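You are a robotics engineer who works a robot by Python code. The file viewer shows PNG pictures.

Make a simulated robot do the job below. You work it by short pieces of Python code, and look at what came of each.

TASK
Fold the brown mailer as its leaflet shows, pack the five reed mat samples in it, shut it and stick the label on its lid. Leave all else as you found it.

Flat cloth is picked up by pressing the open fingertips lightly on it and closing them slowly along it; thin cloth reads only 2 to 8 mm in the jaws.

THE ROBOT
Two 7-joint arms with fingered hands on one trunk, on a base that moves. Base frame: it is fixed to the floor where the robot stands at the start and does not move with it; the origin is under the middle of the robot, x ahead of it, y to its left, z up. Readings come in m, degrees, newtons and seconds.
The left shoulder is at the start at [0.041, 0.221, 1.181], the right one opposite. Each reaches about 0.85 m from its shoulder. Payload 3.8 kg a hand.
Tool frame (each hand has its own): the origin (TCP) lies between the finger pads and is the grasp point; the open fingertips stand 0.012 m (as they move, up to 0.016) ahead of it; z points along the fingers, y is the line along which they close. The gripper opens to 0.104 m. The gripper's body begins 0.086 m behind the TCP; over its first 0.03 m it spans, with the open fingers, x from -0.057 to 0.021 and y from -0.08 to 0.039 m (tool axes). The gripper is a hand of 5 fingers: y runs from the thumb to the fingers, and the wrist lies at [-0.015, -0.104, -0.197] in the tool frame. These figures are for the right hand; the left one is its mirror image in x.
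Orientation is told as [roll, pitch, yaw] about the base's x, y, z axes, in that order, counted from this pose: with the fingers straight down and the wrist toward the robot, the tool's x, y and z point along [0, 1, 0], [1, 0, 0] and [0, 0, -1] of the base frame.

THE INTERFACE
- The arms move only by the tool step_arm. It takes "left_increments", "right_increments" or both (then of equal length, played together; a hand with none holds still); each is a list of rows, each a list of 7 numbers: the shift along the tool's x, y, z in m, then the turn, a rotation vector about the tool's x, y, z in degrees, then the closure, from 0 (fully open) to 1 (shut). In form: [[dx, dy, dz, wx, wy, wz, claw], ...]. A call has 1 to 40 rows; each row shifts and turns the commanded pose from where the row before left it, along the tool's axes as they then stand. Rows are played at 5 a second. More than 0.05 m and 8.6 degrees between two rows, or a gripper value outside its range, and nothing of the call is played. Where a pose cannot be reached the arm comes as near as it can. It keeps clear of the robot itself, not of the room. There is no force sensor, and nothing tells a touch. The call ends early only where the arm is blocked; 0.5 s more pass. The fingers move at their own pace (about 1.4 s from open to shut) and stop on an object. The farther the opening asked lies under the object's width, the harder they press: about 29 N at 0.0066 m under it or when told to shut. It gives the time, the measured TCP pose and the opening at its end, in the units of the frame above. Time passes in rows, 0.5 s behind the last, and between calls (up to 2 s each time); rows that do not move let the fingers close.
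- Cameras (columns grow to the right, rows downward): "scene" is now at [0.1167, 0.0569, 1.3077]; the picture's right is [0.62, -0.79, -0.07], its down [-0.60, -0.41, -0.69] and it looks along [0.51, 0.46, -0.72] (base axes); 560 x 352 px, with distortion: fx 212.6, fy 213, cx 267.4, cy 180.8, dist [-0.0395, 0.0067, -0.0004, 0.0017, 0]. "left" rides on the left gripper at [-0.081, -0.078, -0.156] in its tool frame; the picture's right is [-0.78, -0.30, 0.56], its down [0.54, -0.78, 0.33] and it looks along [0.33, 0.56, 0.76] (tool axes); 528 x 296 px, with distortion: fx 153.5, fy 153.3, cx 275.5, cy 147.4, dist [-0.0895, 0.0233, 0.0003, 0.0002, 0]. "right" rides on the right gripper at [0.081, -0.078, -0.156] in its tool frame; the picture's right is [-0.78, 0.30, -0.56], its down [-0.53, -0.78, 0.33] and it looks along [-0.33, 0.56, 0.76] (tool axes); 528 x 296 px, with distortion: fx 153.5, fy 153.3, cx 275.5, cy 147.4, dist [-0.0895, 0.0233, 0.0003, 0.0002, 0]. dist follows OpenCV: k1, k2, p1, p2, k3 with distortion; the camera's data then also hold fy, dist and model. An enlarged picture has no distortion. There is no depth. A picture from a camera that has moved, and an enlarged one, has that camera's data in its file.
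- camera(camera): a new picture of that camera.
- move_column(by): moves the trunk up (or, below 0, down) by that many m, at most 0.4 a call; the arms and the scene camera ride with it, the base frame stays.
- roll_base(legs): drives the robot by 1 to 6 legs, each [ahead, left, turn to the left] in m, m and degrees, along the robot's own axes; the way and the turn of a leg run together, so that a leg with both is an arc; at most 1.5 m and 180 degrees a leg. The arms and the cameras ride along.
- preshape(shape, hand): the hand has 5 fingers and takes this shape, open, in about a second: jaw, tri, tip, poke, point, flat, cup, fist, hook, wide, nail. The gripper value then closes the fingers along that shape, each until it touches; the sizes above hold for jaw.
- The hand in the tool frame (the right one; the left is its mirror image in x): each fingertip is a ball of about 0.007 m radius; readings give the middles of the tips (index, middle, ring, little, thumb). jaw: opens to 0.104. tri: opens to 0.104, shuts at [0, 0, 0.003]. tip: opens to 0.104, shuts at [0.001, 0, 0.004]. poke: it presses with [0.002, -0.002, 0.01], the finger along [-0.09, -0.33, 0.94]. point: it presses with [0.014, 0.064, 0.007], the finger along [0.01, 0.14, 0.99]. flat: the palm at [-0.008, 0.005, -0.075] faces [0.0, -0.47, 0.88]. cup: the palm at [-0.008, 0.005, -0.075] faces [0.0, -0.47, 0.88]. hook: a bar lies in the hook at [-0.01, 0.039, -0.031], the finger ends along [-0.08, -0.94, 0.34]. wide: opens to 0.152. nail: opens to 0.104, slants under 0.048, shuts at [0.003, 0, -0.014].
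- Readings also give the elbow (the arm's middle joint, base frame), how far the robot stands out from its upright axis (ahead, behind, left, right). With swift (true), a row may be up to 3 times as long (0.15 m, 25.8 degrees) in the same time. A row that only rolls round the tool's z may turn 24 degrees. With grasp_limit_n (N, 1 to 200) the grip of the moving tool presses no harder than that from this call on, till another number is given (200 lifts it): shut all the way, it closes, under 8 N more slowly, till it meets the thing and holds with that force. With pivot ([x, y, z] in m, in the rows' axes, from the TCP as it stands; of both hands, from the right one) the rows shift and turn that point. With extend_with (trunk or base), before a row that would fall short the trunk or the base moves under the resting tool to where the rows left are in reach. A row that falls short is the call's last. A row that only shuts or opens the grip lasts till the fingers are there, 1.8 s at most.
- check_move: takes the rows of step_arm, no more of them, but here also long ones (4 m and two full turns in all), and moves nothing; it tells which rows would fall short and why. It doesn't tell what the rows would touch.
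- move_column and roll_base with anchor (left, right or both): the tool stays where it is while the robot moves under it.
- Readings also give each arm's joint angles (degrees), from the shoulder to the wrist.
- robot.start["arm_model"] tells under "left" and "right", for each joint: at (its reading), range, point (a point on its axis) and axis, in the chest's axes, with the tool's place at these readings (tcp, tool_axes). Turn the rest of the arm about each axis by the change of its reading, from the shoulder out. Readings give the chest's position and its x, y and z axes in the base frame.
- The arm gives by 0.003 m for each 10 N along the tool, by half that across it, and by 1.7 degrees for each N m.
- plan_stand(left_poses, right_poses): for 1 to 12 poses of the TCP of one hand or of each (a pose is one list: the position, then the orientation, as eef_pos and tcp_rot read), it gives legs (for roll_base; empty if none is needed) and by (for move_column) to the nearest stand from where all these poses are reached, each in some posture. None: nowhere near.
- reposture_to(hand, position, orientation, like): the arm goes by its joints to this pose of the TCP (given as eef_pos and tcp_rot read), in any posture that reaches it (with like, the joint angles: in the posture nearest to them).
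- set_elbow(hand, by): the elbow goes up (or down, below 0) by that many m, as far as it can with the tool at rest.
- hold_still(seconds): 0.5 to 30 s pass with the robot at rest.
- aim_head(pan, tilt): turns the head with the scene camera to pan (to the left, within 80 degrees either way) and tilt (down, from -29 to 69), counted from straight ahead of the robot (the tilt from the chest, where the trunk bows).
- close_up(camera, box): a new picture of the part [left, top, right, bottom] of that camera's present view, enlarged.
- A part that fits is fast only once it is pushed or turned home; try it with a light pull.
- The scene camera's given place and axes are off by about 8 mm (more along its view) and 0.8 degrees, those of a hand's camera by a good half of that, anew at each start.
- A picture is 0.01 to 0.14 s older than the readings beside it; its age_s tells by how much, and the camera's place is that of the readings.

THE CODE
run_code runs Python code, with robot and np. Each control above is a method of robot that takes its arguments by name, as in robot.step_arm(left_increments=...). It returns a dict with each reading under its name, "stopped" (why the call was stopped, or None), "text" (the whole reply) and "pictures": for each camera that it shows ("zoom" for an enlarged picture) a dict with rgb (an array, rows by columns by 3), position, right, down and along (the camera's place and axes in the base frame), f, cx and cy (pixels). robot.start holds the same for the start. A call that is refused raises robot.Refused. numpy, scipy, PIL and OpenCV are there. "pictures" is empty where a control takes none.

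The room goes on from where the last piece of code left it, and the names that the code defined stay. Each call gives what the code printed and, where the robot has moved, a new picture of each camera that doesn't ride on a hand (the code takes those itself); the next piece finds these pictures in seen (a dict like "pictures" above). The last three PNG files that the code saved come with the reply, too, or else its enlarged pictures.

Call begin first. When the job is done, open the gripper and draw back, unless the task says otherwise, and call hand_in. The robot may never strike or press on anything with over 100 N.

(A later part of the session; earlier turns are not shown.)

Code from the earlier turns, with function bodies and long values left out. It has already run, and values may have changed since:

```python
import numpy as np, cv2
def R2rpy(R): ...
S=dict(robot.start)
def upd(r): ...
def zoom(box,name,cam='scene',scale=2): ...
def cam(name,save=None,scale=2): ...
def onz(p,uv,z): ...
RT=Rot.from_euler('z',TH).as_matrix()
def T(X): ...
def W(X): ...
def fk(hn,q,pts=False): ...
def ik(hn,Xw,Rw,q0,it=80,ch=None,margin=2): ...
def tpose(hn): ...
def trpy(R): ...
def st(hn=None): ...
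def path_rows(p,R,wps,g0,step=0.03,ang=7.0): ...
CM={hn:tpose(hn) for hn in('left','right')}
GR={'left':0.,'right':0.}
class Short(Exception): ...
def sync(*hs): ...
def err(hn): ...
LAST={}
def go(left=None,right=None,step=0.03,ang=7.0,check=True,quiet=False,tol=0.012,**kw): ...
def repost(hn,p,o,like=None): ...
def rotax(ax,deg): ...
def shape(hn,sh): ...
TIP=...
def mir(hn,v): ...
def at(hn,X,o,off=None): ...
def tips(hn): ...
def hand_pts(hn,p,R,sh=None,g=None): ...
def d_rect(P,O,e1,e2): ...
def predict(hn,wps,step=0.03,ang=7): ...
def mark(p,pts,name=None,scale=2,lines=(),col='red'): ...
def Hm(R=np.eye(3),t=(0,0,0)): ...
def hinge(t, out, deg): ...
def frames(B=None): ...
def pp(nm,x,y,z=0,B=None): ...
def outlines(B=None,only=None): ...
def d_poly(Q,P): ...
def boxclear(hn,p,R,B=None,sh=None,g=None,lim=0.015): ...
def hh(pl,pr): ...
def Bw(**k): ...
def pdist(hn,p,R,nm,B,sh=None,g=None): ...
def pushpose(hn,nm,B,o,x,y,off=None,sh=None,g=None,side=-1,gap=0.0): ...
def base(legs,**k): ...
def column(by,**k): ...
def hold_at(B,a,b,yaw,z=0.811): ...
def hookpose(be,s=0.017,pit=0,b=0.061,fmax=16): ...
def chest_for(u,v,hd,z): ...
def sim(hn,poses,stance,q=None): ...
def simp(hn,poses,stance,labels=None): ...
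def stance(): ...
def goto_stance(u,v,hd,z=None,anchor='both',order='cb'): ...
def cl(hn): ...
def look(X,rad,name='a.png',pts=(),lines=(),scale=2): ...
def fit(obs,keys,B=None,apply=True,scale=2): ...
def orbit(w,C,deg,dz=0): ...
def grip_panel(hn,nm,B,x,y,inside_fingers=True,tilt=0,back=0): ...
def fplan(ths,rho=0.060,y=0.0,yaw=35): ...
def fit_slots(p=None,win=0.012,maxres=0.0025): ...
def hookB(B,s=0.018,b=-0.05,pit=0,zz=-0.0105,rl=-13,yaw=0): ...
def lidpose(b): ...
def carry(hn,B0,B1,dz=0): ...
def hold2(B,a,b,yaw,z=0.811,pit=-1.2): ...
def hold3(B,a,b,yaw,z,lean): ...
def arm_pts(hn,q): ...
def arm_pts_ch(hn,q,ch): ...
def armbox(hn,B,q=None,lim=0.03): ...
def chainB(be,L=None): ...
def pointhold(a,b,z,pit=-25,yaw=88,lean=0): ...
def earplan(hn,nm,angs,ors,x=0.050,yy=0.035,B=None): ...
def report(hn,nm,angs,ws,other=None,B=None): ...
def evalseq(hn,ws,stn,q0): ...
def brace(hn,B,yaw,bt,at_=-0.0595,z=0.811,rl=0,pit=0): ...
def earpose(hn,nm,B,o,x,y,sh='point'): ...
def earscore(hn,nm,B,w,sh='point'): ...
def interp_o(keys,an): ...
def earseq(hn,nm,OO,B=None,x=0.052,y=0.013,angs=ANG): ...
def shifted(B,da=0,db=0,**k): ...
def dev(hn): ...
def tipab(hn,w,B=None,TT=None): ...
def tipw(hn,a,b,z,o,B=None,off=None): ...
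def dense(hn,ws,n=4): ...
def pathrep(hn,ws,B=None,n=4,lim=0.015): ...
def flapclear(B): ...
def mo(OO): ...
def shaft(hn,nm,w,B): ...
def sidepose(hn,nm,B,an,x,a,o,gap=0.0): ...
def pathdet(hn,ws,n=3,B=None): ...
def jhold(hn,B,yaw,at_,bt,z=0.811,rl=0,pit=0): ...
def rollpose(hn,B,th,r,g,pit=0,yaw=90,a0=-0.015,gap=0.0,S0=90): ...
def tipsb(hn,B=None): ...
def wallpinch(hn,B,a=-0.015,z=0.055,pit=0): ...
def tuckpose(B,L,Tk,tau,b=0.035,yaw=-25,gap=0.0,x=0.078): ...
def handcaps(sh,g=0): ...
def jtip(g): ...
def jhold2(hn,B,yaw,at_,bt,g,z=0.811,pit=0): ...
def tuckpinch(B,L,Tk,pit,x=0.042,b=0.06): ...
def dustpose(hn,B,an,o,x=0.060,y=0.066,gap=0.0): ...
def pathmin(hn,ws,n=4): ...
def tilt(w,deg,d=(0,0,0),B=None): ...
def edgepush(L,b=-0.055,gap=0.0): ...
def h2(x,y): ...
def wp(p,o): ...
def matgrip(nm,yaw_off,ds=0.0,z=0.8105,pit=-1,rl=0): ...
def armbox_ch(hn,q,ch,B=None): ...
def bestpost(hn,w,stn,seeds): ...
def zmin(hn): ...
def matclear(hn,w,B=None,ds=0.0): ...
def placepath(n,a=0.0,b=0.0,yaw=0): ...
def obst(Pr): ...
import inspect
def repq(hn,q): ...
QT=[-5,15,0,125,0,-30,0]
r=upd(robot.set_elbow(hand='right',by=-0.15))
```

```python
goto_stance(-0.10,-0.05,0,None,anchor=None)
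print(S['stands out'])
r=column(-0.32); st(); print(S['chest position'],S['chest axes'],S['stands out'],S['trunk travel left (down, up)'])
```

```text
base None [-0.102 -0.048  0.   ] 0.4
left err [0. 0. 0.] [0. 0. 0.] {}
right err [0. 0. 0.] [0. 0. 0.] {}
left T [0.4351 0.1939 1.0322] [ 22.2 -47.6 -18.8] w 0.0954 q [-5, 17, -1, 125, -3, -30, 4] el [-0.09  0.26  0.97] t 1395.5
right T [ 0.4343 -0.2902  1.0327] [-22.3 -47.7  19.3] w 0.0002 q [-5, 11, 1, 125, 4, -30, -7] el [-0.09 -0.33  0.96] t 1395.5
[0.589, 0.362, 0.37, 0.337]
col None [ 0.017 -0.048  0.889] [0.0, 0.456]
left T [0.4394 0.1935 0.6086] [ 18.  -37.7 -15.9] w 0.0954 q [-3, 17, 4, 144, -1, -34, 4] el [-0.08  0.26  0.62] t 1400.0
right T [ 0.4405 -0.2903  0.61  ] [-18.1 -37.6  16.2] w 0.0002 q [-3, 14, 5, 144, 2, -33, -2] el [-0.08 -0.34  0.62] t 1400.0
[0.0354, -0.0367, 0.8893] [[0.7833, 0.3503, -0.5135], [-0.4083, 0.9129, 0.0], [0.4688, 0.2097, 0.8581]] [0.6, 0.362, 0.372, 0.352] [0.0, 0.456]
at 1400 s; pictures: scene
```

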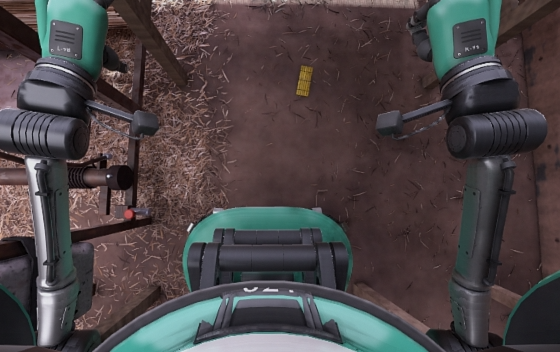

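```python
p=cam('scene')
mark(p,[[0.688,-0.218,0.009]],'a.png',scale=3)
for z in(0.1,0.15,0.2,0.25,0.3):
    print(z,[ (T(onz(p,uv,z))[:2]-np.array(stance()[:2])).round(3).tolist() for uv in([270,208],[210,213],[186,245],[183,275],[330,213],[350,245],[353,275])])
z=zoom([170,180,370,305],'b.png')
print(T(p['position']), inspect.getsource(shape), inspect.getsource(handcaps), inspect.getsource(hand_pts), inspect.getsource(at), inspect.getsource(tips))
print(TIP)
```

```text
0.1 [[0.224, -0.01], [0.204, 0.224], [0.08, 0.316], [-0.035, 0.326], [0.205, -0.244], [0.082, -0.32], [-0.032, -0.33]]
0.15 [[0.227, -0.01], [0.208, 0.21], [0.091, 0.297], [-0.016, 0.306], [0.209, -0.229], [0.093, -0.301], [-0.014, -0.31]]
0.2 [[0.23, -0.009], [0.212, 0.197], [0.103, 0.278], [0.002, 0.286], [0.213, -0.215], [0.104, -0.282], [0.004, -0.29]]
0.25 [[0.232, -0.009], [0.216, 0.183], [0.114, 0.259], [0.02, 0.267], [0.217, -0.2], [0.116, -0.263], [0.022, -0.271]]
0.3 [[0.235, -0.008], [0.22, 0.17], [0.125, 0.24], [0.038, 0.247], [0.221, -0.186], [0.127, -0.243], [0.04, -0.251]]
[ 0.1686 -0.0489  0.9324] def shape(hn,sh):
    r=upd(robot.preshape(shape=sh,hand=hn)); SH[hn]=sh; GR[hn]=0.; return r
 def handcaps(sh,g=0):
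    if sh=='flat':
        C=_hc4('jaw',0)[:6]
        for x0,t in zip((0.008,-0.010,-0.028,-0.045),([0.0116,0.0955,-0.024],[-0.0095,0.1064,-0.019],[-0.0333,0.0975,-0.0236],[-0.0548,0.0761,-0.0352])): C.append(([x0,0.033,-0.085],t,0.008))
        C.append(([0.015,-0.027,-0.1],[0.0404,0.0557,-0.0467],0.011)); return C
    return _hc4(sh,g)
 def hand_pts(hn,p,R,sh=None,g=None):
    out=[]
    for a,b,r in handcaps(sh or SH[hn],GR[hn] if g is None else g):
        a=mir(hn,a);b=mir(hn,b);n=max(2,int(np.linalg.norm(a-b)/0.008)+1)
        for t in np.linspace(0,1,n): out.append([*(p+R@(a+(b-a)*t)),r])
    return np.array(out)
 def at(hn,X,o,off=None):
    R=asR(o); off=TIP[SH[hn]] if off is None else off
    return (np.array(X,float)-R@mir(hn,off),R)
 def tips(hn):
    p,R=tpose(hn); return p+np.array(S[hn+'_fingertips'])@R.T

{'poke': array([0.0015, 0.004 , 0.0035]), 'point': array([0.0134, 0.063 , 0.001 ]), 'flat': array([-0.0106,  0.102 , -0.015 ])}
at 1403 s; pictures: a.png, b.png
```

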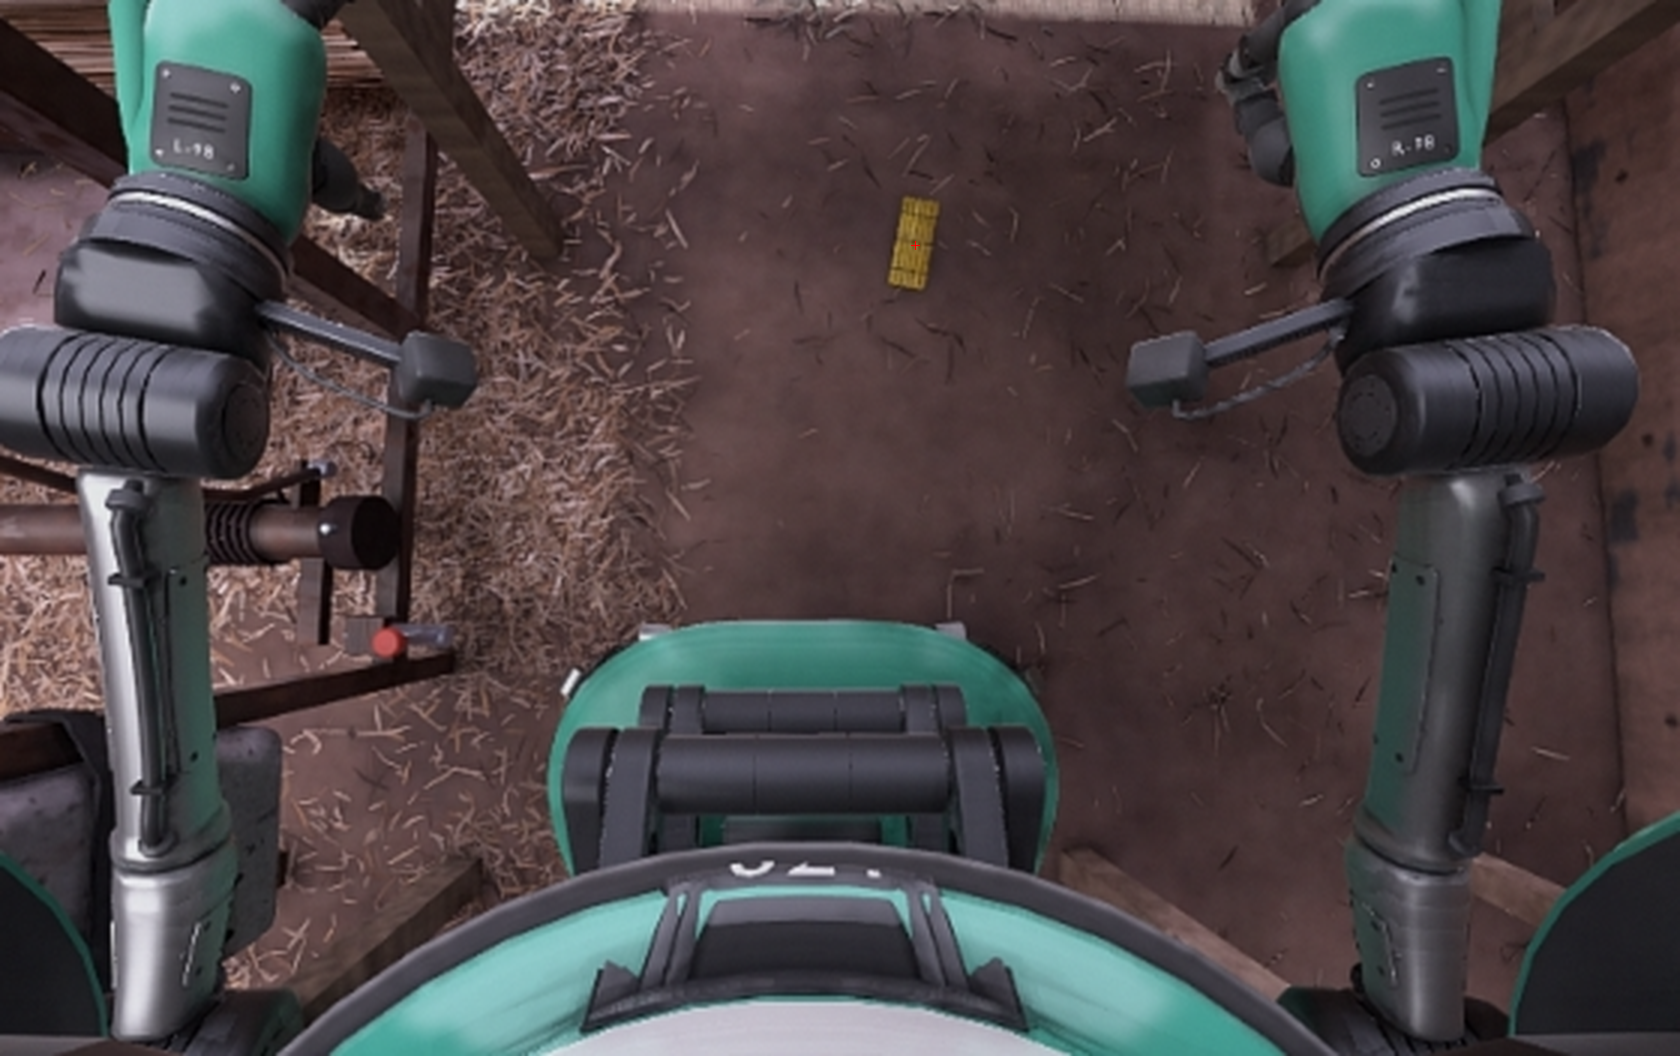

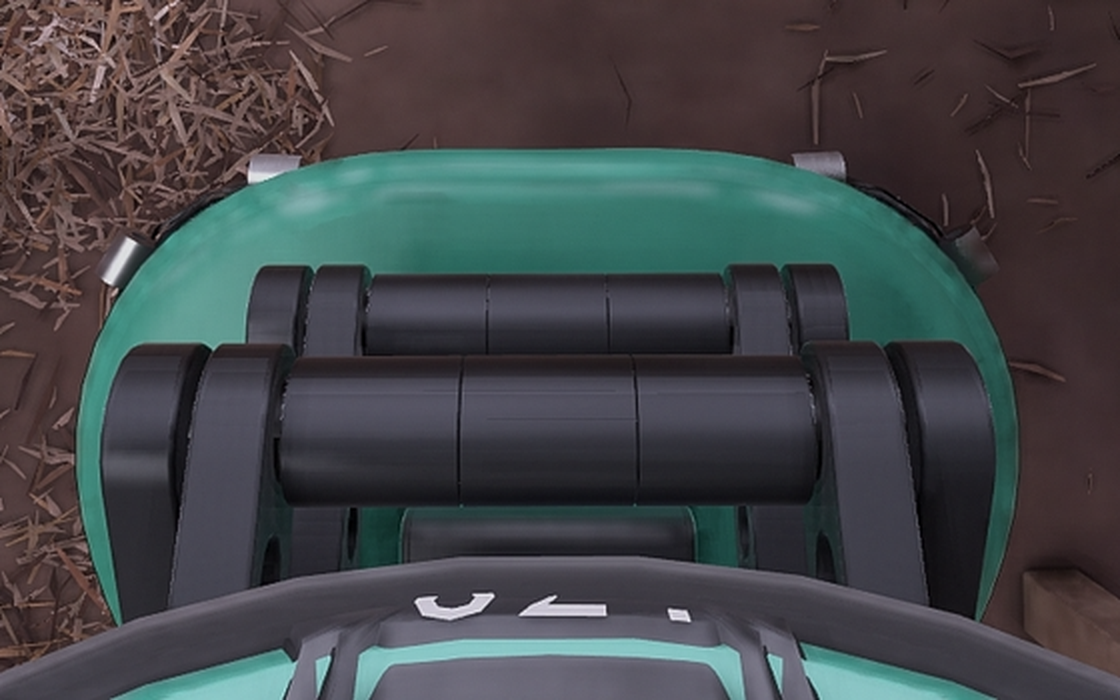

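```python
for sh in('cup','wide','flat'):
    shape('right',sh); print(sh,S['right_fingertips'],[round(float(np.linalg.norm(np.array(t)-[-0.015,-0.104,-0.197])),4) for t in S['right_fingertips']])
shape('left','flat'); print(S['left_fingertips'])
X,Q,P=fk('right',S['right_joint angles'],True); print('wrist in tool',Q.T@(P[5]-X),'shoulder',T(P[1])-[*stance()[:2],0], 'fk err',T(X)-tpose('right')[0])
F0=np.array([0,0.7636,0.6457]); N0=np.array([0,-0.6457,0.7636])
FT=np.array([-0.0095,0.1064,-0.019])
def rb(X,stn=None):
    u,v,hd,_=stn or stance(); return np.array([u,v,0])+rotax([0,0,1],hd)@np.array(X,float)
def flatR(hn,fw,inw,yaw=0,hd=None):
    """finger leans forward fw, inward inw (deg); palm faces inward, turned by yaw (toward the robot if >0)"""
    s=1 if hn=='right' else -1; hd=stance()[2] if hd is None else hd
    f=np.array([0,0,-1.]); n=rotax([0,0,1],s*yaw)@np.array([0,s*1.,0])
    M=rotax([1,0,0],s*inw)@rotax([0,1,0],-fw); f=M@f; n=M@n
    return rotax([0,0,1],hd)@np.c_[f,n,np.cross(f,n)]@np.c_[F0,N0,np.cross(F0,N0)].T
def flatp(hn,X,fw,inw,yaw=0,hd=None):
    R=flatR(hn,fw,inw,yaw,hd); return (np.array(X,float)-R@mir(hn,FT),R)
for x,fw,inw in[(0.30,0,8),(0.30,5,8),(0.32,5,9),(0.33,10,9),(0.30,10,9)]:
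    w=flatp('right',rb([x,-0.079,0.007]),fw,inw); wr=w[0]+w[1]@[-0.015,-0.104,-0.197]
    q,e=ik('right',W(w[0]),RT@w[1],[35,0,0,30,0,10,0],it=300)
    print(x,fw,inw,'wrist',(wr-[*stance()[:2],0]).round(3),'d',np.linalg.norm(wr-T(P[1])).round(4),q.round(0),round(e,4))
```

```text
cup [[0.0191, 0.0961, -0.0238], [-0.01, 0.1079, -0.0213], [-0.0378, 0.0967, -0.0219], [-0.0649, 0.0701, -0.0318], [0.0548, 0.038, -0.0332]] [0.2668, 0.2753, 0.2673, 0.2451, 0.2277]
wide [[0.0065, 0.0845, -0.0159], [-0.0107, 0.0842, -0.0129], [-0.0267, 0.0835, -0.0171], [-0.0467, 0.0776, -0.0384], [0.0038, -0.0803, -0.0091]] [0.2623, 0.2633, 0.2601, 0.2432, 0.1903]
flat [[0.0111, 0.0951, -0.025], [-0.0109, 0.1045, -0.0168], [-0.0325, 0.0961, -0.0223], [-0.0531, 0.0767, -0.0372], [0.0519, 0.0502, -0.0443]] [0.2644, 0.2756, 0.2662, 0.2442, 0.2271]
[[-0.0106, 0.0905, -0.0184], [0.0109, 0.1025, -0.0146], [0.0319, 0.0936, -0.0202], [0.0533, 0.0718, -0.0323], [-0.0477, 0.052, -0.0452]]
wrist in tool [-0.0149 -0.1045 -0.1973] shoulder [ 0.1533 -0.2206  0.8689] fk err [0.0007 0.0023 0.0014]
0.3 0 8 wrist [ 0.295 -0.115  0.28 ] d 0.615 [ 31. -19.  36.  30.   1. -31.  53.] 0.0
0.3 5 8 wrist [ 0.271 -0.115  0.278] d 0.6113 [ 27. -20.  31.  34.  12. -27.  46.] 0.0001
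0.32 5 9 wrist [ 0.291 -0.12   0.278] d 0.6154 [ 32. -19.  38.  29.   9. -28.  43.] 0.0
0.33 10 9 wrist [ 0.278 -0.119  0.274] d 0.616 [ 31. -19.  38.  29.  21. -24.  31.] 0.0001
0.3 10 9 wrist [ 0.248 -0.12   0.274] d 0.6106 [ 24. -20.  32.  34.  26. -25.  30.] 0.0
at 1409 s; pictures: scene
```

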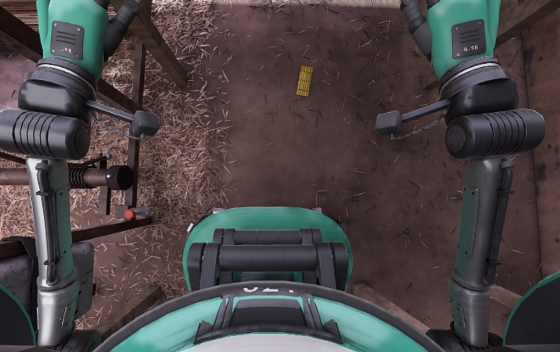

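```python
FT=np.array([-0.0109,0.1045,-0.0168])
def ftip(hn):
    return tips(hn)
def FP(x,y,z,fw,inw,yaw=0,yc=0):
    return {hn:flatp(hn,rb([x,yc+s*y,z]),fw,inw,yaw) for hn,s in(('left',1),('right',-1))}
a=FP(0.50,0.17,0.35,40,15); b=FP(0.38,0.14,0.15,12,10)
for hn in a: predict(hn,[(*a[hn],0,None),(*b[hn],0,None)])
```

```text
left q [  5. -19.  13.  89.  18. -57.  60.] emax 0.0066 elbow [-0.05  0.08  0.61] {'roller': 0.414, 'post': 0.202, 'frame': 0.144, 'leaflet': 0.46, 'disp': 0.468, 'wall': 0.974, 'table': 0.141, 'trestle': 0.416, 'legs': 0.143}
right q [  5. -19.  13.  89.  17. -57.  60.] emax 0.0073 elbow [-0.04 -0.18  0.61] {'roller': 0.711, 'post': 0.613, 'frame': 0.539, 'leaflet': 0.353, 'disp': 0.155, 'wall': 0.574, 'table': 0.14, 'trestle': 0.025, 'legs': 0.364}
at 1409 s; pictures: none, as the robot has not moved
```

```python
a=FP(0.52,0.19,0.38,45,12); b=FP(0.40,0.16,0.13,14,8)
r=go(left=[(*a['left'],0,12),(*b['left'],0,14)],right=[(*a['right'],0,12),(*b['right'],0,14)])
print(S['stands out'],S['chest position'],S['trunk travel left (down, up)'])
print(r['text'])
```

```text
Traceback (most recent call last):
  File "code250", line 2, in <module>
    r=go(left=[(*a['left'],0,12),(*b['left'],0,14)],right=[(*a['right'],0,12),(*b['right'],0,14)])
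  File "code12", line 25, in go
    r=upd(robot.step_arm(**a,**kw)); LAST['r']=r
          ~~~~~~~~~~~~~~^^^^^^^^^^
Refused: row 1 steps farther than a row can; nothing moved
at 1409 s; pictures: scene
```

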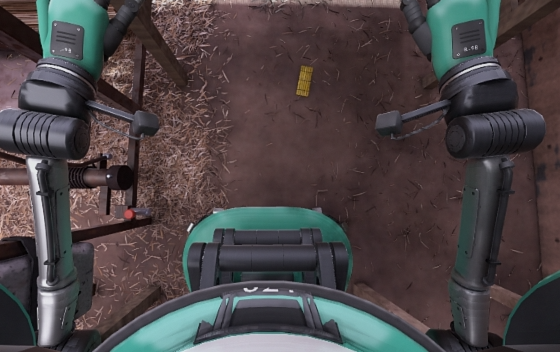

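```python
r=go(left=[(*a['left'],0,18),(*b['left'],0,14)],right=[(*a['right'],0,18),(*b['right'],0,14)])
print(S['stands out'],S['chest position'],S['trunk travel left (down, up)'])
print(r['text'])
```

```text
left T [0.2896 0.0452 0.2102] [-24.5  55.5  71.8] w 0.0 q [9, 12, -16, 82, 30, -41, 91] el [-0.03  0.23  0.59] t 1415.7
   err mm [-2.3  0.8  0.2] deg [0.  0.3 0. ]
right T [ 0.2896 -0.136   0.2102] [ 25.2  55.4 -70.2] w 0.0 q [10, 12, -17, 82, 30, -40, 91] el [-0.03 -0.32  0.59] t 1415.7
   err mm [-3.6 -0.1  0.2] deg [ 0.  -0.1  0.2]
[0.446, 0.362, 0.341, 0.34] [0.0352, -0.0368, 0.8897] [0.0, 0.456]
time_s: 1415.7
left_eef_pos: [0.2462, 0.1591, 0.2102]
left_tcp_rot: [-24.5, 55.5, 95.8]
left_grip_width: 0.0
left_shape: flat
left_fingertips: [[-0.0111, 0.093, -0.0207], [0.0114, 0.106, -0.019], [0.0337, 0.0974, -0.0243], [0.0545, 0.0756, -0.0351], [-0.04, 0.0558, -0.0472]]
left_joint angles: [9.3, 12.5, -16.4, 82.4, 30.0, -41.1, 90.8]
left_elbow: [-0.1198, 0.1981, 0.5906]
right_eef_pos: [0.3199, -0.0064, 0.2102]
right_tcp_rot: [25.2, 55.4, -46.2]
right_grip_width: 0.0
right_shape: flat
right_fingertips: [[0.0111, 0.0951, -0.025], [-0.0113, 0.1062, -0.0195], [-0.033, 0.0979, -0.0242], [-0.0552, 0.0753, -0.036], [0.0394, 0.0557, -0.0468]]
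right_joint angles: [9.9, 12.3, -17.4, 81.7, 29.8, -40.5, 90.7]
right_elbow: [0.1073, -0.303, 0.5904]
left joints allow a turn about the tool's z of: [100.0, -80.0]
right joints allow a turn about the tool's z of: [80.0, -90.0]
trunk travel left (down, up): [0.0, 0.456]
robot x, y, heading: [-0.0729, -0.0856, 24.4]
stands out: [0.446, 0.362, 0.341, 0.34]
chest position: [0.0352, -0.0368, 0.8897]
chest axes: [[0.7837, 0.3505, -0.5128], [-0.4082, 0.9129, 0.0], [0.4681, 0.2093, 0.8585]]
head pan, tilt: [0.0, 55.0]
at 1416 s; pictures: scene
```

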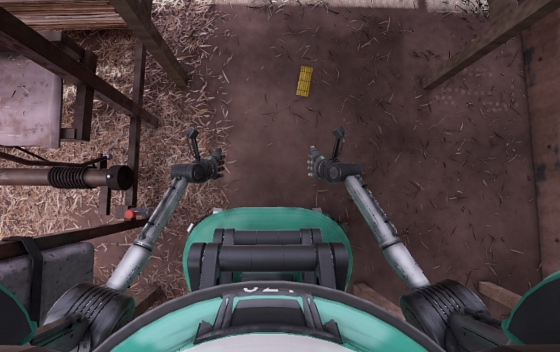

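```python
FT=np.array([-0.0113,0.1061,-0.0193])
def chk2(ws,step=0.02,ang=6):
    a={}
    for hn in ws: a[hn+'_increments']=path_rows(*CM[hn],ws[hn],GR[hn],step,ang)[0]
    n=max(len(v) for v in a.values())
    for k in a: a[k]+=[[0]*6+[a[k][-1][6]]]*(n-len(a[k]))
    return n,robot.check_move(**a)['text']
for x,fw,inw in[(0.30,0,8),(0.32,5,9),(0.34,10,9),(0.36,12,9),(0.35,20,9),(0.38,15,9)]:
    for z in(0.007,):
        c=FP(x,0.079,0.06,fw,inw); d=FP(x,0.079,z,fw,inw)
        n,t=chk2({hn:[(*c[hn],0,8),(*d[hn],0,10)] for hn in c}); print(x,fw,inw,z,n,t[:500].replace('\n',' | '))
```

```text
0.3 0 8 0.007 18 left hand would fall short: row 6, 7, 8 (row 6: the arm would meet the robot's body; short by 0.008 m and 1.0 degrees; no clear posture reaches the last pose from here; with extend_with the robot looks for a place from which the rows are in reach) | right hand would fall short: row 6, 7, 8 (row 6: the arm would meet the robot's body; short by 0.009 m and 1.0 degrees; no clear posture reaches the last pose from here; with extend_with the robot looks for a place from which the rows are in reach) | lef
0.32 5 9 0.007 18 left hand would fall short: row 7, 8 (row 7: the arm would meet the robot's body; short by 0.013 m and 1.0 degrees; no clear posture reaches the last pose from here; with extend_with the robot looks for a place from which the rows are in reach) | right hand would fall short: row 7, 8 (row 7: the arm would meet the robot's body; short by 0.015 m and 1.0 degrees; no clear posture reaches the last pose from here; with extend_with the robot looks for a place from which the rows are in reach) | left fing
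0.34 10 9 0.007 18 left hand would fall short: row 7, 8, 15, 16, 17, 18 (row 7: the arm would meet the robot's body; short by 0.004 m and 0.0 degrees; no clear posture reaches the last pose from here; with extend_with the robot looks for a place from which the rows are in reach) | right hand would fall short: row 7, 8, 14, 15, 16, 17, 18 (row 7: the arm would meet the robot's body; short by 0.005 m and 0.0 degrees; no clear posture reaches the last pose from here; with extend_with the robot looks for a place from wh
0.36 12 9 0.007 18 left hand would fall short: row 12, 13, 14, 15, 16, 17, 18 (row 12: the arm would meet the robot's body; short by 0.005 m and 0.0 degrees; no clear posture reaches the last pose from here; with extend_with the robot looks for a place from which the rows are in reach) | right hand would fall short: row 11, 12, 13, 14, 15, 16, 17, 18 (row 11: the arm would meet the robot's body; short by 0.005 m and 0.0 degrees; no clear posture reaches the last pose from here; with extend_with the robot looks for a
0.35 20 9 0.007 18 left hand would fall short: row 6, 7, 8, 10, 11, 12, 13, 14, 15, 16, 17, 18 (row 6: the arm would meet the robot's body; short by 0.011 m and 1.0 degrees; no clear posture reaches the last pose from here; with extend_with the robot looks for a place from which the rows are in reach) | right hand would fall short: row 6, 7, 8, 9, 10, 11, 12, 13, 14, 15, 16, 17, 18 (row 6: the arm would meet the robot's body; short by 0.011 m and 1.0 degrees; no clear posture reaches the last pose from here; with ex
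0.38 15 9 0.007 18 left hand would fall short: row 15, 16, 17, 18 (row 15: the arm would meet the robot's body; short by 0.005 m and 0.0 degrees; no clear posture reaches the last pose from here; with extend_with the robot looks for a place from which the rows are in reach) | right hand would fall short: row 14, 15, 16, 17, 18 (row 14: the arm would meet the robot's body; short by 0.005 m and 0.0 degrees; no clear posture reaches the last pose from here; with extend_with the robot looks for a place from which the ro
at 1416 s; pictures: scene
```

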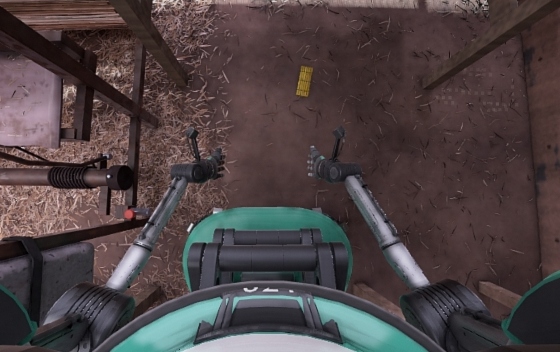

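```python
import re,time
def short(t):
    L=[l for l in t.split('\n') if 'fall short' in l or 'every row' in l]
    return ' | '.join(re.sub(r'; (no clear|with extend|another|the last|a lean|leaning).*','',l).replace(' hand would fall short','').replace("the arm would meet the robot's body",'BODY') for l in L)
t0=time.time()
for x,fw,inw in[(0.30,0,8),(0.31,0,9),(0.32,0,9),(0.33,0,9),(0.32,5,9),(0.33,5,9),(0.34,5,9),(0.31,0,15),(0.32,0,15),(0.32,5,15),(0.33,5,15),(0.34,10,15),(0.31,0,20),(0.32,5,20),(0.33,10,20),(0.30,-5,12),(0.30,-10,12)]:
    c=FP(x,0.14,0.007,fw,inw); d=FP(x,0.076,0.007,fw,inw); e=FP(x+0.08,0.076,0.10,fw,inw)
    n,t=chk2({hn:[(*c[hn],0,6),(*d[hn],0,8),(*e[hn],0,10)] for hn in ['right']}); print(x,fw,inw,n,short(t))
print(time.time()-t0); print(t)
```

```text
0.3 0 8 24 right: row 6, 7, 8, 9, 10, 11, 12, 13, 14 (row 6: BODY; short by 0.011 m and 1.0 degrees
0.31 0 9 24 right: row 8, 9, 10, 11, 12, 13, 14 (row 8: BODY; short by 0.006 m and 0.0 degrees
0.32 0 9 24 right: row 11, 12, 13, 14 (row 11: BODY; short by 0.007 m and 0.0 degrees
0.33 0 9 24 right: row 14 (row 14: BODY; short by 0.004 m and 0.0 degrees
0.32 5 9 24 right: row 8, 9, 10, 11, 12, 13, 14 (row 8: BODY; short by 0.006 m and 0.0 degrees
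0.33 5 9 24 right: row 11, 12, 13, 14 (row 11: BODY; short by 0.008 m and 0.0 degrees
0.34 5 9 24 right: row 13 (row 13: BODY; short by 0.006 m and 0.0 degrees
0.31 0 15 24 right: row 10, 11, 12, 13, 14 (row 10: BODY; short by 0.008 m and 0.0 degrees
0.32 0 15 24 right: row 13, 14 (row 13: BODY; short by 0.008 m and 0.0 degrees
0.32 5 15 24 right: row 10, 11, 12, 13, 14 (row 10: BODY; short by 0.008 m and 0.0 degrees
0.33 5 15 24 right: row 12, 13, 14 (row 12: BODY; short by 0.004 m and 0.0 degrees
0.34 10 15 24 right: row 12, 13, 14 (row 12: BODY; short by 0.008 m and 0.0 degrees
0.31 0 20 24 right: row 11, 12, 13, 14 (row 11: BODY; short by 0.008 m and 0.0 degrees
0.32 5 20 24 right: row 11, 12, 13, 14 (row 11: BODY; short by 0.008 m and 0.0 degrees
0.33 10 20 24 right: row 11, 12, 13, 14 (row 11: BODY; short by 0.008 m and 0.0 degrees
0.3 -5 12 24 right: row 9, 10, 11, 12, 13, 14 (row 9: BODY; short by 0.007 m and 0.0 degrees
0.3 -10 12 24 right: row 6, 11, 13, 14 (row 6: the arm is stretched; short by 0.005 m and 1.0 degrees
5.491734266281128
right hand would fall short: row 6, 11, 13, 14 (row 6: the arm is stretched; short by 0.005 m and 1.0 degrees; another posture of the arm reaches the last pose; with extend_with the robot looks for a place from which the rows are in reach)
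right fingertips at the last pose, as now bent (base frame): [[0.324, 0.011, 0.107], [0.302, 0.0, 0.1], [0.284, -0.009, 0.113], [0.269, -0.017, 0.141], [0.356, 0.027, 0.147]]
at 1416 s; pictures: scene
```

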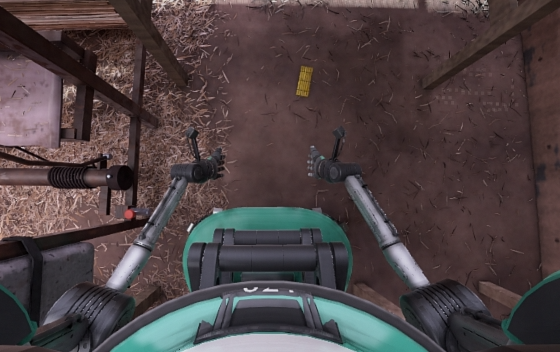

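```python
c=FP(0.35,0.14,0.06,4,8)
go(left=[(*c['left'],0,8)],right=[(*c['right'],0,8)])
for hn in('left','right'):
    r=upd(robot.set_elbow(hand=hn,by=0.04)); print(r['stopped'],r['text'].split('\n')[0])
sync(); st()
for hn in('left','right'): print((T(S[hn+'_elbow'])-[*stance()[:2],0]).round(3))
for x,fw,inw in[(0.30,0,8),(0.31,0,9),(0.32,0,9),(0.33,0,9),(0.32,5,9),(0.33,5,9),(0.34,5,9),(0.31,0,15),(0.32,0,15),(0.32,5,15),(0.33,5,15),(0.34,10,15),(0.31,0,20),(0.32,5,20),(0.33,10,20),(0.30,-5,12),(0.30,-10,12)]:
    c=FP(x,0.14,0.007,fw,inw); d=FP(x,0.076,0.007,fw,inw); e=FP(x+0.08,0.076,0.10,fw,inw)
    n,t=chk2({hn:[(*c[hn],0,6),(*d[hn],0,8),(*e[hn],0,10)] for hn in ['right']}); print(x,fw,inw,n,short(t))
```

```text
left T [0.2515 0.0209 0.1421] [-6.8 57.7 85. ] w 0.0 q [20, 12, -28, 61, 36, -38, 93] el [0.03 0.22 0.58] t 1417.8
   err mm [-3.1 -0.2  2. ] deg [-0.1  0.3 -0.2]
right T [ 0.251  -0.1127  0.1397] [  7.2  57.5 -83.9] w 0.0 q [21, 11, -28, 60, 36, -38, 92] el [ 0.03 -0.31  0.58] t 1417.8
   err mm [-4.6  0.5 -0.4] deg [-0.1  0.1  0.2]
None time_s: 1419.7
None time_s: 1421.8
left T [0.2515 0.0219 0.1401] [-6.9 57.6 85.2] w 0.0 q [54, 28, -99, 61, 47, -14, 148] el [0.15 0.28 0.62] t 1421.8
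right T [ 0.2508 -0.1124  0.1393] [  7.1  57.5 -83.9] w 0.0 q [54, 27, -100, 60, 46, -14, 149] el [ 0.15 -0.38  0.62] t 1421.8
[0.252 0.333 0.618]
[ 0.254 -0.331  0.617]
0.3 0 8 24 right: row 7, 8, 9, 10, 11, 12, 13, 14 (row 7: BODY; short by 0.008 m and 0.0 degrees
0.31 0 9 24 right: row 10, 11, 12, 13, 14 (row 10: BODY; short by 0.008 m and 0.0 degrees
0.32 0 9 24 right: row 13, 14 (row 13: BODY; short by 0.008 m and 0.0 degrees
0.33 0 9 24 right: row 14 (row 14: the arm is stretched; short by 0.005 m and 0.0 degrees
0.32 5 9 24 right: row 9, 10, 11, 12, 13, 14 (row 9: BODY; short by 0.004 m and 0.0 degrees
0.33 5 9 24 right: row 13, 14 (row 13: BODY; short by 0.008 m and 0.0 degrees
0.34 5 9 24 every row is in reach
0.31 0 15 24 right: row 11, 12, 13, 14 (row 11: BODY; short by 0.008 m and 0.0 degrees
0.32 0 15 24 right: row 14 (row 14: BODY; short by 0.007 m and 0.0 degrees
0.32 5 15 24 right: row 11, 12, 13, 14 (row 11: BODY; short by 0.008 m and 0.0 degrees
0.33 5 15 24 right: row 13 (row 13: joint 3, 7 at its end (1 is at the shoulder); short by 0.009 m and 0.0 degrees
0.34 10 15 24 right: row 13, 14 (row 13: BODY; short by 0.008 m and 0.0 degrees
0.31 0 20 24 right: row 11, 13, 14 (row 11: BODY; short by 0.008 m and 0.0 degrees
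0.32 5 20 24 right: row 12, 13, 14 (row 12: BODY; short by 0.006 m and 0.0 degrees
0.33 10 20 24 right: row 12, 13, 14 (row 12: BODY; short by 0.008 m and 0.0 degrees
0.3 -5 12 24 right: row 10, 11, 12, 13, 14 (row 10: BODY; short by 0.006 m and 0.0 degrees
0.3 -10 12 24 right: row 6, 11, 13, 14 (row 6: the arm is stretched; short by 0.005 m and 1.0 degrees
at 1422 s; pictures: scene
```

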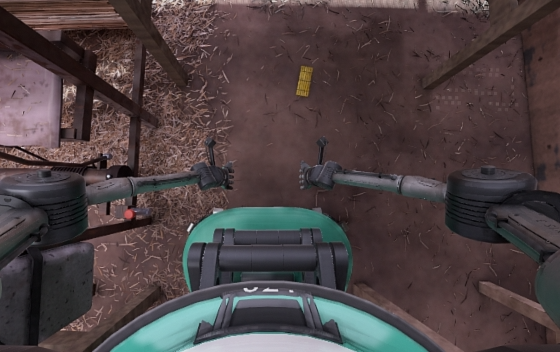

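```python
def rbi(X):
    u,v,hd,_=stance(); return (np.array(X)-[u,v,0])@rotax([0,0,1],hd)
def ftr():
    for hn in('left','right'):
        t=rbi(tips(hn)); e,a=err(hn)
        print(' ',hn[0],'idx',(t[0]*1000).round(0),'mid',(t[1]*1000).round(1),'ring',(t[2]*1000).round(0),'err',(e*1000).round(1),a.round(1),'q',np.round(S[hn+'_joint angles']).astype(int).tolist(),'tt',S[hn+'_fingertips'][1])
def gb(c,n,**k):
    return go(left=[(*c['left'],0,n)],right=[(*c['right'],0,n)],quiet=True,**k)
gb(FP(0.34,0.10,0.025,6,11),8); ftr()
for z in(0.014,0.010,0.007):
    gb(FP(0.34,0.09,z,6,11),3); ftr()
print(S['chest position'])
```

```text
l idx [360.  93.  40.] mid [339.4  98.7  25.6] ring [316.  99.  33.] err [-0.1 -0.7  0.8] [-0.2  0.3 -0. ] q [54, 15, -111, 43, 60, -2, 144] tt [0.0114, 0.106, -0.019]
  r idx [ 362. -103.   39.] mid [ 341.5 -102.8   24.5] ring [ 319. -103.   32.] err [ 1.1 -3.  -0.1] [ 0.3 -0.2  0.1] q [56, 13, -116, 42, 63, 0, 146] tt [-0.0113, 0.1062, -0.0195]
  l idx [361.  85.  29.] mid [340.1  89.6  14.7] ring [317.  90.  23.] err [0.5 0.1 0.9] [-0.2  0.3 -0.1] q [57, 6, -130, 34, 67, 5, 157] tt [0.0114, 0.106, -0.019]
  r idx [363. -90.  30.] mid [341.9 -90.4  15.1] ring [319. -90.  22.] err [ 1.7 -0.5  1.3] [0.2 0.1 0.3] q [58, 5, -135, 32, 67, 6, 161] tt [-0.0113, 0.1062, -0.0195]
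  l idx [360.  84.  24.] mid [339.3  88.6  10.4] ring [316.  89.  18.] err [-0.3 -1.   0.5] [-0.1  0.2 -0. ] q [57, 4, -138, 30, 66, 8, 164] tt [0.0114, 0.106, -0.019]
  r idx [363. -91.  25.] mid [342.  -90.9  10.6] ring [319. -91.  18.] err [ 1.7 -0.9  0.8] [0.2 0.1 0.3] q [58, 2, -142, 28, 66, 9, 169] tt [-0.0113, 0.1062, -0.0195]
  l idx [360.  86.  21.] mid [339.8  90.1   7.4] ring [316.  90.  15.] err [-1.  -0.1  0.1] [ 0.   0.3 -0.2] q [56, 1, -143, 26, 65, 10, 171] tt [0.0103, 0.1061, -0.0194]
  r idx [363. -91.  23.] mid [341.7 -91.5   8.5] ring [319. -91.  16.] err [ 1.4 -1.3  1.6] [0.1 0.1 0.4] q [57, 0, -147, 25, 66, 10, 174] tt [-0.0113, 0.1062, -0.0195]
[0.0352, -0.0368, 0.8896]
at 1429 s; pictures: scene
```

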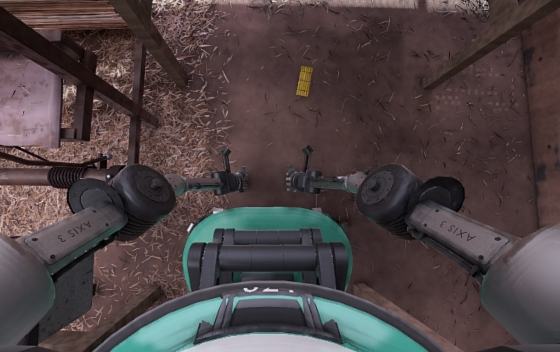

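```python
gb(FP(0.34,0.10,0.03,6,11),4); ftr()
for hn in('left','right'):
    r=upd(robot.set_elbow(hand=hn,by=-0.03))
sync(); ftr()
for hn in('left','right'): print(rbi(T(S[hn+'_elbow'])).round(3))
gb(FP(0.34,0.09,0.0075,6,11),6); ftr()
for y in(0.082,0.078,0.074):
    try: gb(FP(0.34,y,0.0075,6,11),3); ftr()
    except Short as e: print(y,e); break
```

```text
l idx [361.  93.  46.] mid [339.8 101.3  31.5] ring [316. 100.  39.] err [-0.3  0.8  0.9] [-0.2  0.3 -0.1] q [52, 17, -103, 46, 57, -5, 140] tt [0.0108, 0.1059, -0.0203]
  r idx [ 363. -101.   44.] mid [ 342.1 -101.5   29.5] ring [ 320. -101.   37.] err [ 2.  -1.7 -0.2] [0.3 0.1 0.2] q [53, 16, -106, 45, 61, -4, 139] tt [-0.0113, 0.1062, -0.0195]
  l idx [359.  96.  44.] mid [337.6 100.8  31. ] ring [314. 100.  38.] err [0. 0. 0.] [0. 0. 0.] q [36, 16, -64, 46, 59, -17, 102] tt [0.0108, 0.1059, -0.0203]
  r idx [ 363. -101.   44.] mid [ 341.7 -101.7   29.5] ring [ 319. -101.   37.] err [0. 0. 0.] [0. 0. 0.] q [35, 14, -62, 45, 60, -18, 99] tt [-0.0113, 0.1062, -0.0195]
[0.19  0.27  0.583]
[ 0.189 -0.271  0.581]
  l idx [364.  85.  22.] mid [342.   90.2   8.5] ring [318.  89.  15.] err [ 1.  -0.1  0.6] [-0.2 -0.2 -0.2] q [38, 5, -59, 26, 85, -15, 69] tt [0.0108, 0.1059, -0.0203]
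  r idx [361. -90.  22.] mid [339.6 -90.5   7.6] ring [317. -90.  15.] err [-0.1  0.3 -0.3] [-0.3  0.  -0.2] q [38, 4, -58, 25, 81, -15, 72] tt [-0.0113, 0.1062, -0.0195]
STOPPED stopped in row 3 (left hand): the arm was blocked; the commanded pose is now the measured one
left T [ 0.252  -0.0261  0.0796] [-8.8 52.2 83.1] w 0.0 q [45, -6, -63, 8, 77, -12, 79] el [0.13 0.12 0.59] t 1436.2
right T [ 0.2434 -0.0596  0.0919] [ 11.5  59.5 -80.9] w 0.0 q [39, 1, -58, 22, 81, -15, 71] el [ 0.11 -0.25  0.59] t 1436.2
0.082 stopped in row 3 (left hand): the arm was blocked; the commanded pose is now the measured one
at 1436 s; pictures: scene
```

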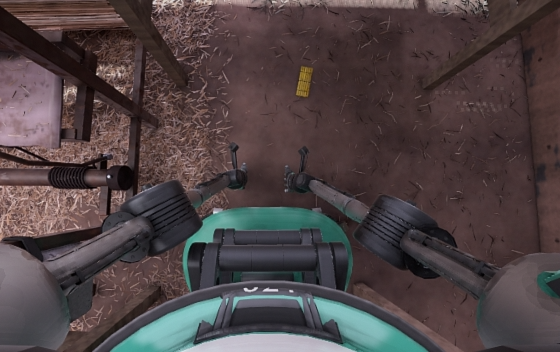

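```python
ftr(); print(S['left_fingertips']); print(LAST['r']['text'])
p=zoom([200,130,340,220],'a.png')
```

```text
l idx [373.  94.  19.] mid [356.8  98.9   7.6] ring [329.  99.  14.] err [0. 0. 0.] [0. 0. 0.] q [45, -6, -63, 8, 77, -12, 79] tt [0.0068, 0.1048, -0.0189]
  r idx [364. -83.  24.] mid [343.3 -81.6   9.1] ring [321. -83.  16.] err [0. 0. 0.] [0. 0. 0.] q [39, 1, -58, 22, 81, -15, 71] tt [-0.0112, 0.1054, -0.0183]
[[-0.0108, 0.0945, -0.0209], [0.0068, 0.1048, -0.0189], [0.0337, 0.0974, -0.0243], [0.0545, 0.0756, -0.0351], [-0.0412, 0.0561, -0.0461]]
time_s: 1436.2
left_eef_pos: [0.2408, 0.0786, 0.0796]
left_tcp_rot: [-8.8, 52.2, 107.1]
left_grip_width: 0.0
left_shape: flat
left_fingertips: [[-0.0108, 0.0945, -0.0209], [0.0068, 0.1048, -0.0189], [0.0337, 0.0974, -0.0243], [0.0545, 0.0756, -0.0351], [-0.0412, 0.0561, -0.0461]]
left_joint angles: [44.9, -6.0, -62.9, 7.7, 76.7, -12.4, 78.6]
left_elbow: [0.0746, 0.1601, 0.5912]
right_eef_pos: [0.2466, 0.0446, 0.0919]
right_tcp_rot: [11.5, 59.5, -56.9]
right_grip_width: 0.0
right_shape: flat
right_fingertips: [[0.0111, 0.0951, -0.025], [-0.0112, 0.1054, -0.0183], [-0.033, 0.0979, -0.0242], [-0.0552, 0.0753, -0.036], [0.0394, 0.0557, -0.0468]]
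right_joint angles: [39.2, 1.3, -57.9, 22.2, 81.2, -14.6, 71.0]
right_elbow: [0.2035, -0.1878, 0.5864]
left joints allow a turn about the tool's z of: [0.0, 0.0]
right joints allow a turn about the tool's z of: [0.0, 0.0]
trunk travel left (down, up): [-0.001, 0.456]
robot x, y, heading: [-0.0754, -0.087, 24.4]
stands out: [0.409, 0.362, 0.317, 0.337]
chest position: [0.0343, -0.0389, 0.8898]
chest axes: [[0.7846, 0.351, -0.511], [-0.408, 0.913, 0.0006], [0.4667, 0.208, 0.8596]]
head pan, tilt: [0.0, 55.0]
stopped in row 3 (left hand): the arm was blocked; the commanded pose is now the measured one
at 1436 s; pictures: a.png
```

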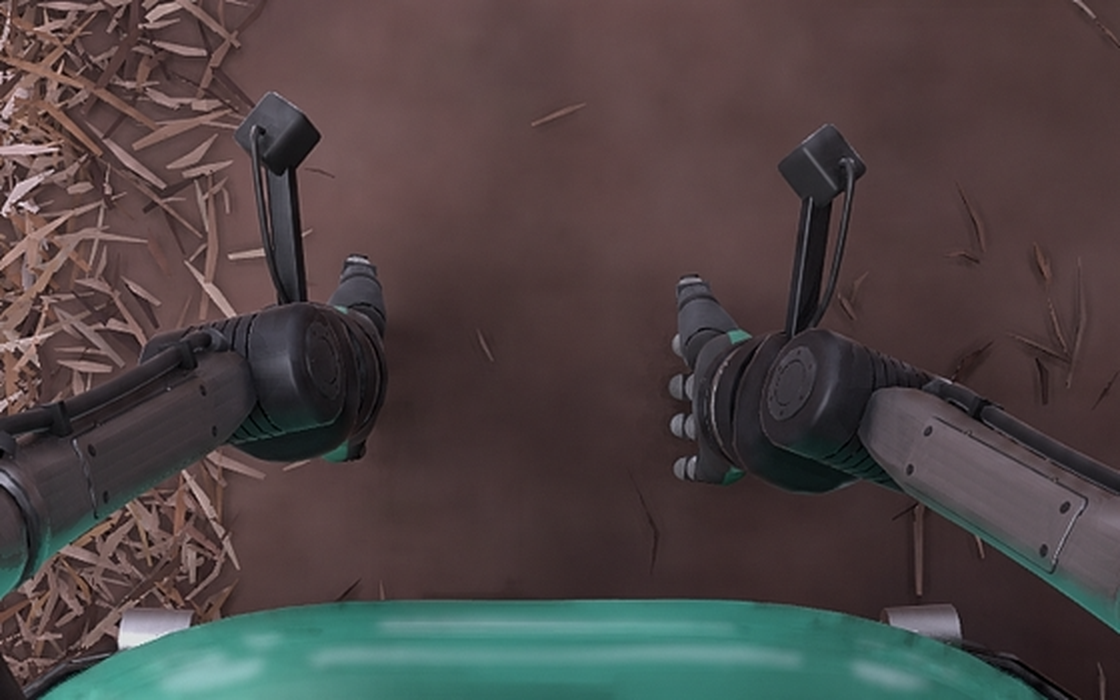

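```python
for q4 in(2,6,10,14,18,22,26,30,35,45):
    X,Q,P=fk('right',[40,0,-60,q4,80,-15,70],True); print(q4,np.linalg.norm(P[5]-P[1]).round(4),end='; ')
print()
wl=[(CM['left'][0]+[0,0.005,0.03],CM['left'][1],0,8)]; wr=[(CM['right'][0]+[0,-0.02,0.03],CM['right'][1],0,8)]
print(short(chk2({'left':wl,'right':wr})[1]))
```

```text
2 0.621; 6 0.6223; 10 0.6228; 14 0.6226; 18 0.6217; 22 0.62; 26 0.6175; 30 0.6143; 35 0.6092; 45 0.5956; 
every row is in reach
at 1436 s; pictures: scene
```

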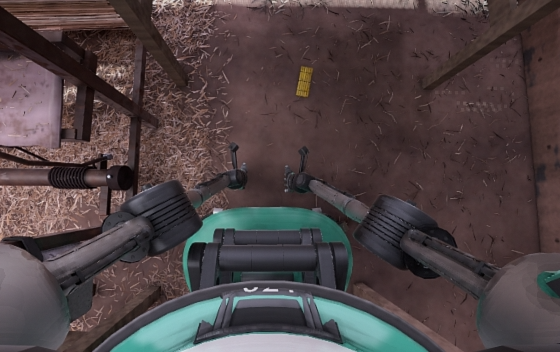

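```python
try:
    go(left=wl,right=wr,quiet=True)
except Short as e: print(e)
ftr(); print(S['chest position'],S['robot x, y, heading'])
```

```text
l idx [375.  97.  49.] mid [353.9 103.4  36.7] ring [332. 102.  43.] err [-0.7  2.1  4. ] [-3.2 -1.2 -0.4] q [38, 15, -69, 47, 40, -20, 124] tt [0.0114, 0.1058, -0.0201]
  r idx [ 363. -102.   53.] mid [ 343.8 -101.1   38.6] ring [ 319. -101.   46.] err [-1.3  0.6  0.2] [ 0.5 -0.  -0.2] q [34, 16, -61, 50, 52, -20, 107] tt [-0.0093, 0.106, -0.0188]
[0.0337, -0.0388, 0.8913] [-0.0756, -0.087, 24.4]
at 1438 s; pictures: scene
```

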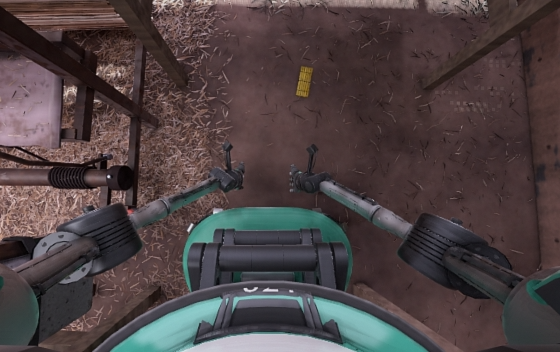

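```python
def bodyx(y,z,fw,inw,yaw,hn='right',x0=0.37,x1=0.27,n=20):
    c=FP(0.37,0.14,0.07,fw,inw,yaw); d=FP(x0,y,z,fw,inw,yaw); e=FP(x1,y,z,fw,inw,yaw)
    nn,t=chk2({hn:[(*c[hn],0,14),(*d[hn],0,4),(*e[hn],0,n)]})
    m=re.search(r'row ([\d, ]+) \(row \d+: ([^;]*);',t)
    if not m: return None
    rows=[int(k) for k in m.group(1).split(',')]; late=[k for k in rows if k>18]
    return (round(x0+(x1-x0)*(late[0]-18)/n,3) if late else None, [k for k in rows if k<=18], m.group(2)[:28])
for yaw in(0,-45,-70,-90,45,90):
    print(yaw,[bodyx(0.079,0.03,fw,9,yaw) for fw in(0,10)])
for y in(0.079,0.12,0.16,0.2,0.25,0.3):
    print(y,bodyx(y,0.03,5,5,0,x0=0.36,x1=0.2))
```

```text
0 [(0.33, [], 'the arm would meet the robot'), (0.355, [], 'the arm would meet the robot')]
-45 [(0.32, [], 'the arm would meet the robot'), (0.35, [], 'the arm would meet the robot')]
-70 [(0.35, [], 'the arm would meet the robot'), (0.31, [16, 17, 18], 'the arm would meet the robot')]
-90 [(0.29, [13, 14, 15, 16, 17, 18], 'the arm would meet the robot'), (0.3, [14, 15, 16, 17, 18], 'the arm would meet the robot')]
45 [(0.32, [], 'the arm would meet the robot'), (0.355, [], 'the arm would meet the robot')]
90 [(0.32, [], 'the arm would meet the robot'), (0.355, [], 'the arm would meet the robot')]
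0.079 (0.336, [], 'the arm would meet the robot')
0.12 (0.328, [], 'the arm would meet the robot')
0.16 (0.304, [], 'the arm would meet the robot')
0.2 (0.28, [], 'the arm would meet the robot')
0.25 (0.224, [], 'the arm would meet the robot')
0.3 None
at 1438 s; pictures: scene
```

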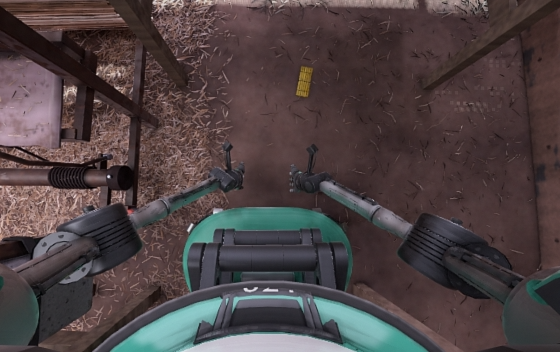

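```python
p0=cam('scene')
L=flatp('left',rb([0.36,0.15,0.10]),5,8,0); R_=flatp('right',rb([0.35,-0.18,0.08]),10,2,80)
go(left=[(*L,0,14)],right=[(*R_,0,14)],quiet=True); ftr()
goto_stance(0.10,-0.03,0,None,anchor=None)
p1=cam('scene'); mark(p1,[],'a.png',scale=3); mark(p0,[],'b.png',scale=3); print(S['stands out'])
```

```text
l idx [382. 143. 111.] mid [359.9 150.2  97.7] ring [338. 149. 105.] err [-2.1  4.5  1.3] [-3.4 -1.  -0.6] q [36, 35, -68, 73, 51, -24, 120] tt [0.0114, 0.1058, -0.0201]
  r idx [ 347. -157.   91.] mid [ 347.9 -177.2   77.8] ring [ 341. -201.   85.] err [-1.9  0.3 -1.7] [ 0.6  0.1 -0.1] q [44, 34, -86, 70, 32, -36, 71] tt [-0.0093, 0.106, -0.0188]
base None [ 0.102 -0.032  0.   ] 0.1
left err [0. 0. 0.] [0. 0. 0.] {'frame': 0.043}
right err [0. 0. 0.] [0. 0. 0.] {'trestle': 0.068}
left T [0.4629 0.0536 0.181 ] [-12.1  60.7  80.1] w 0.0 q [36, 35, -68, 73, 51, -24, 120] el [0.29 0.34 0.62] t 1444.0
right T [ 0.3584 -0.1852  0.1333] [ 5.5 40.3 -5.9] w 0.0 q [44, 34, -86, 70, 32, -36, 71] el [ 0.32 -0.39  0.62] t 1444.0
[0.414, 0.393, 0.444, 0.43]
at 1444 s; pictures: scene, a.png, b.png
```

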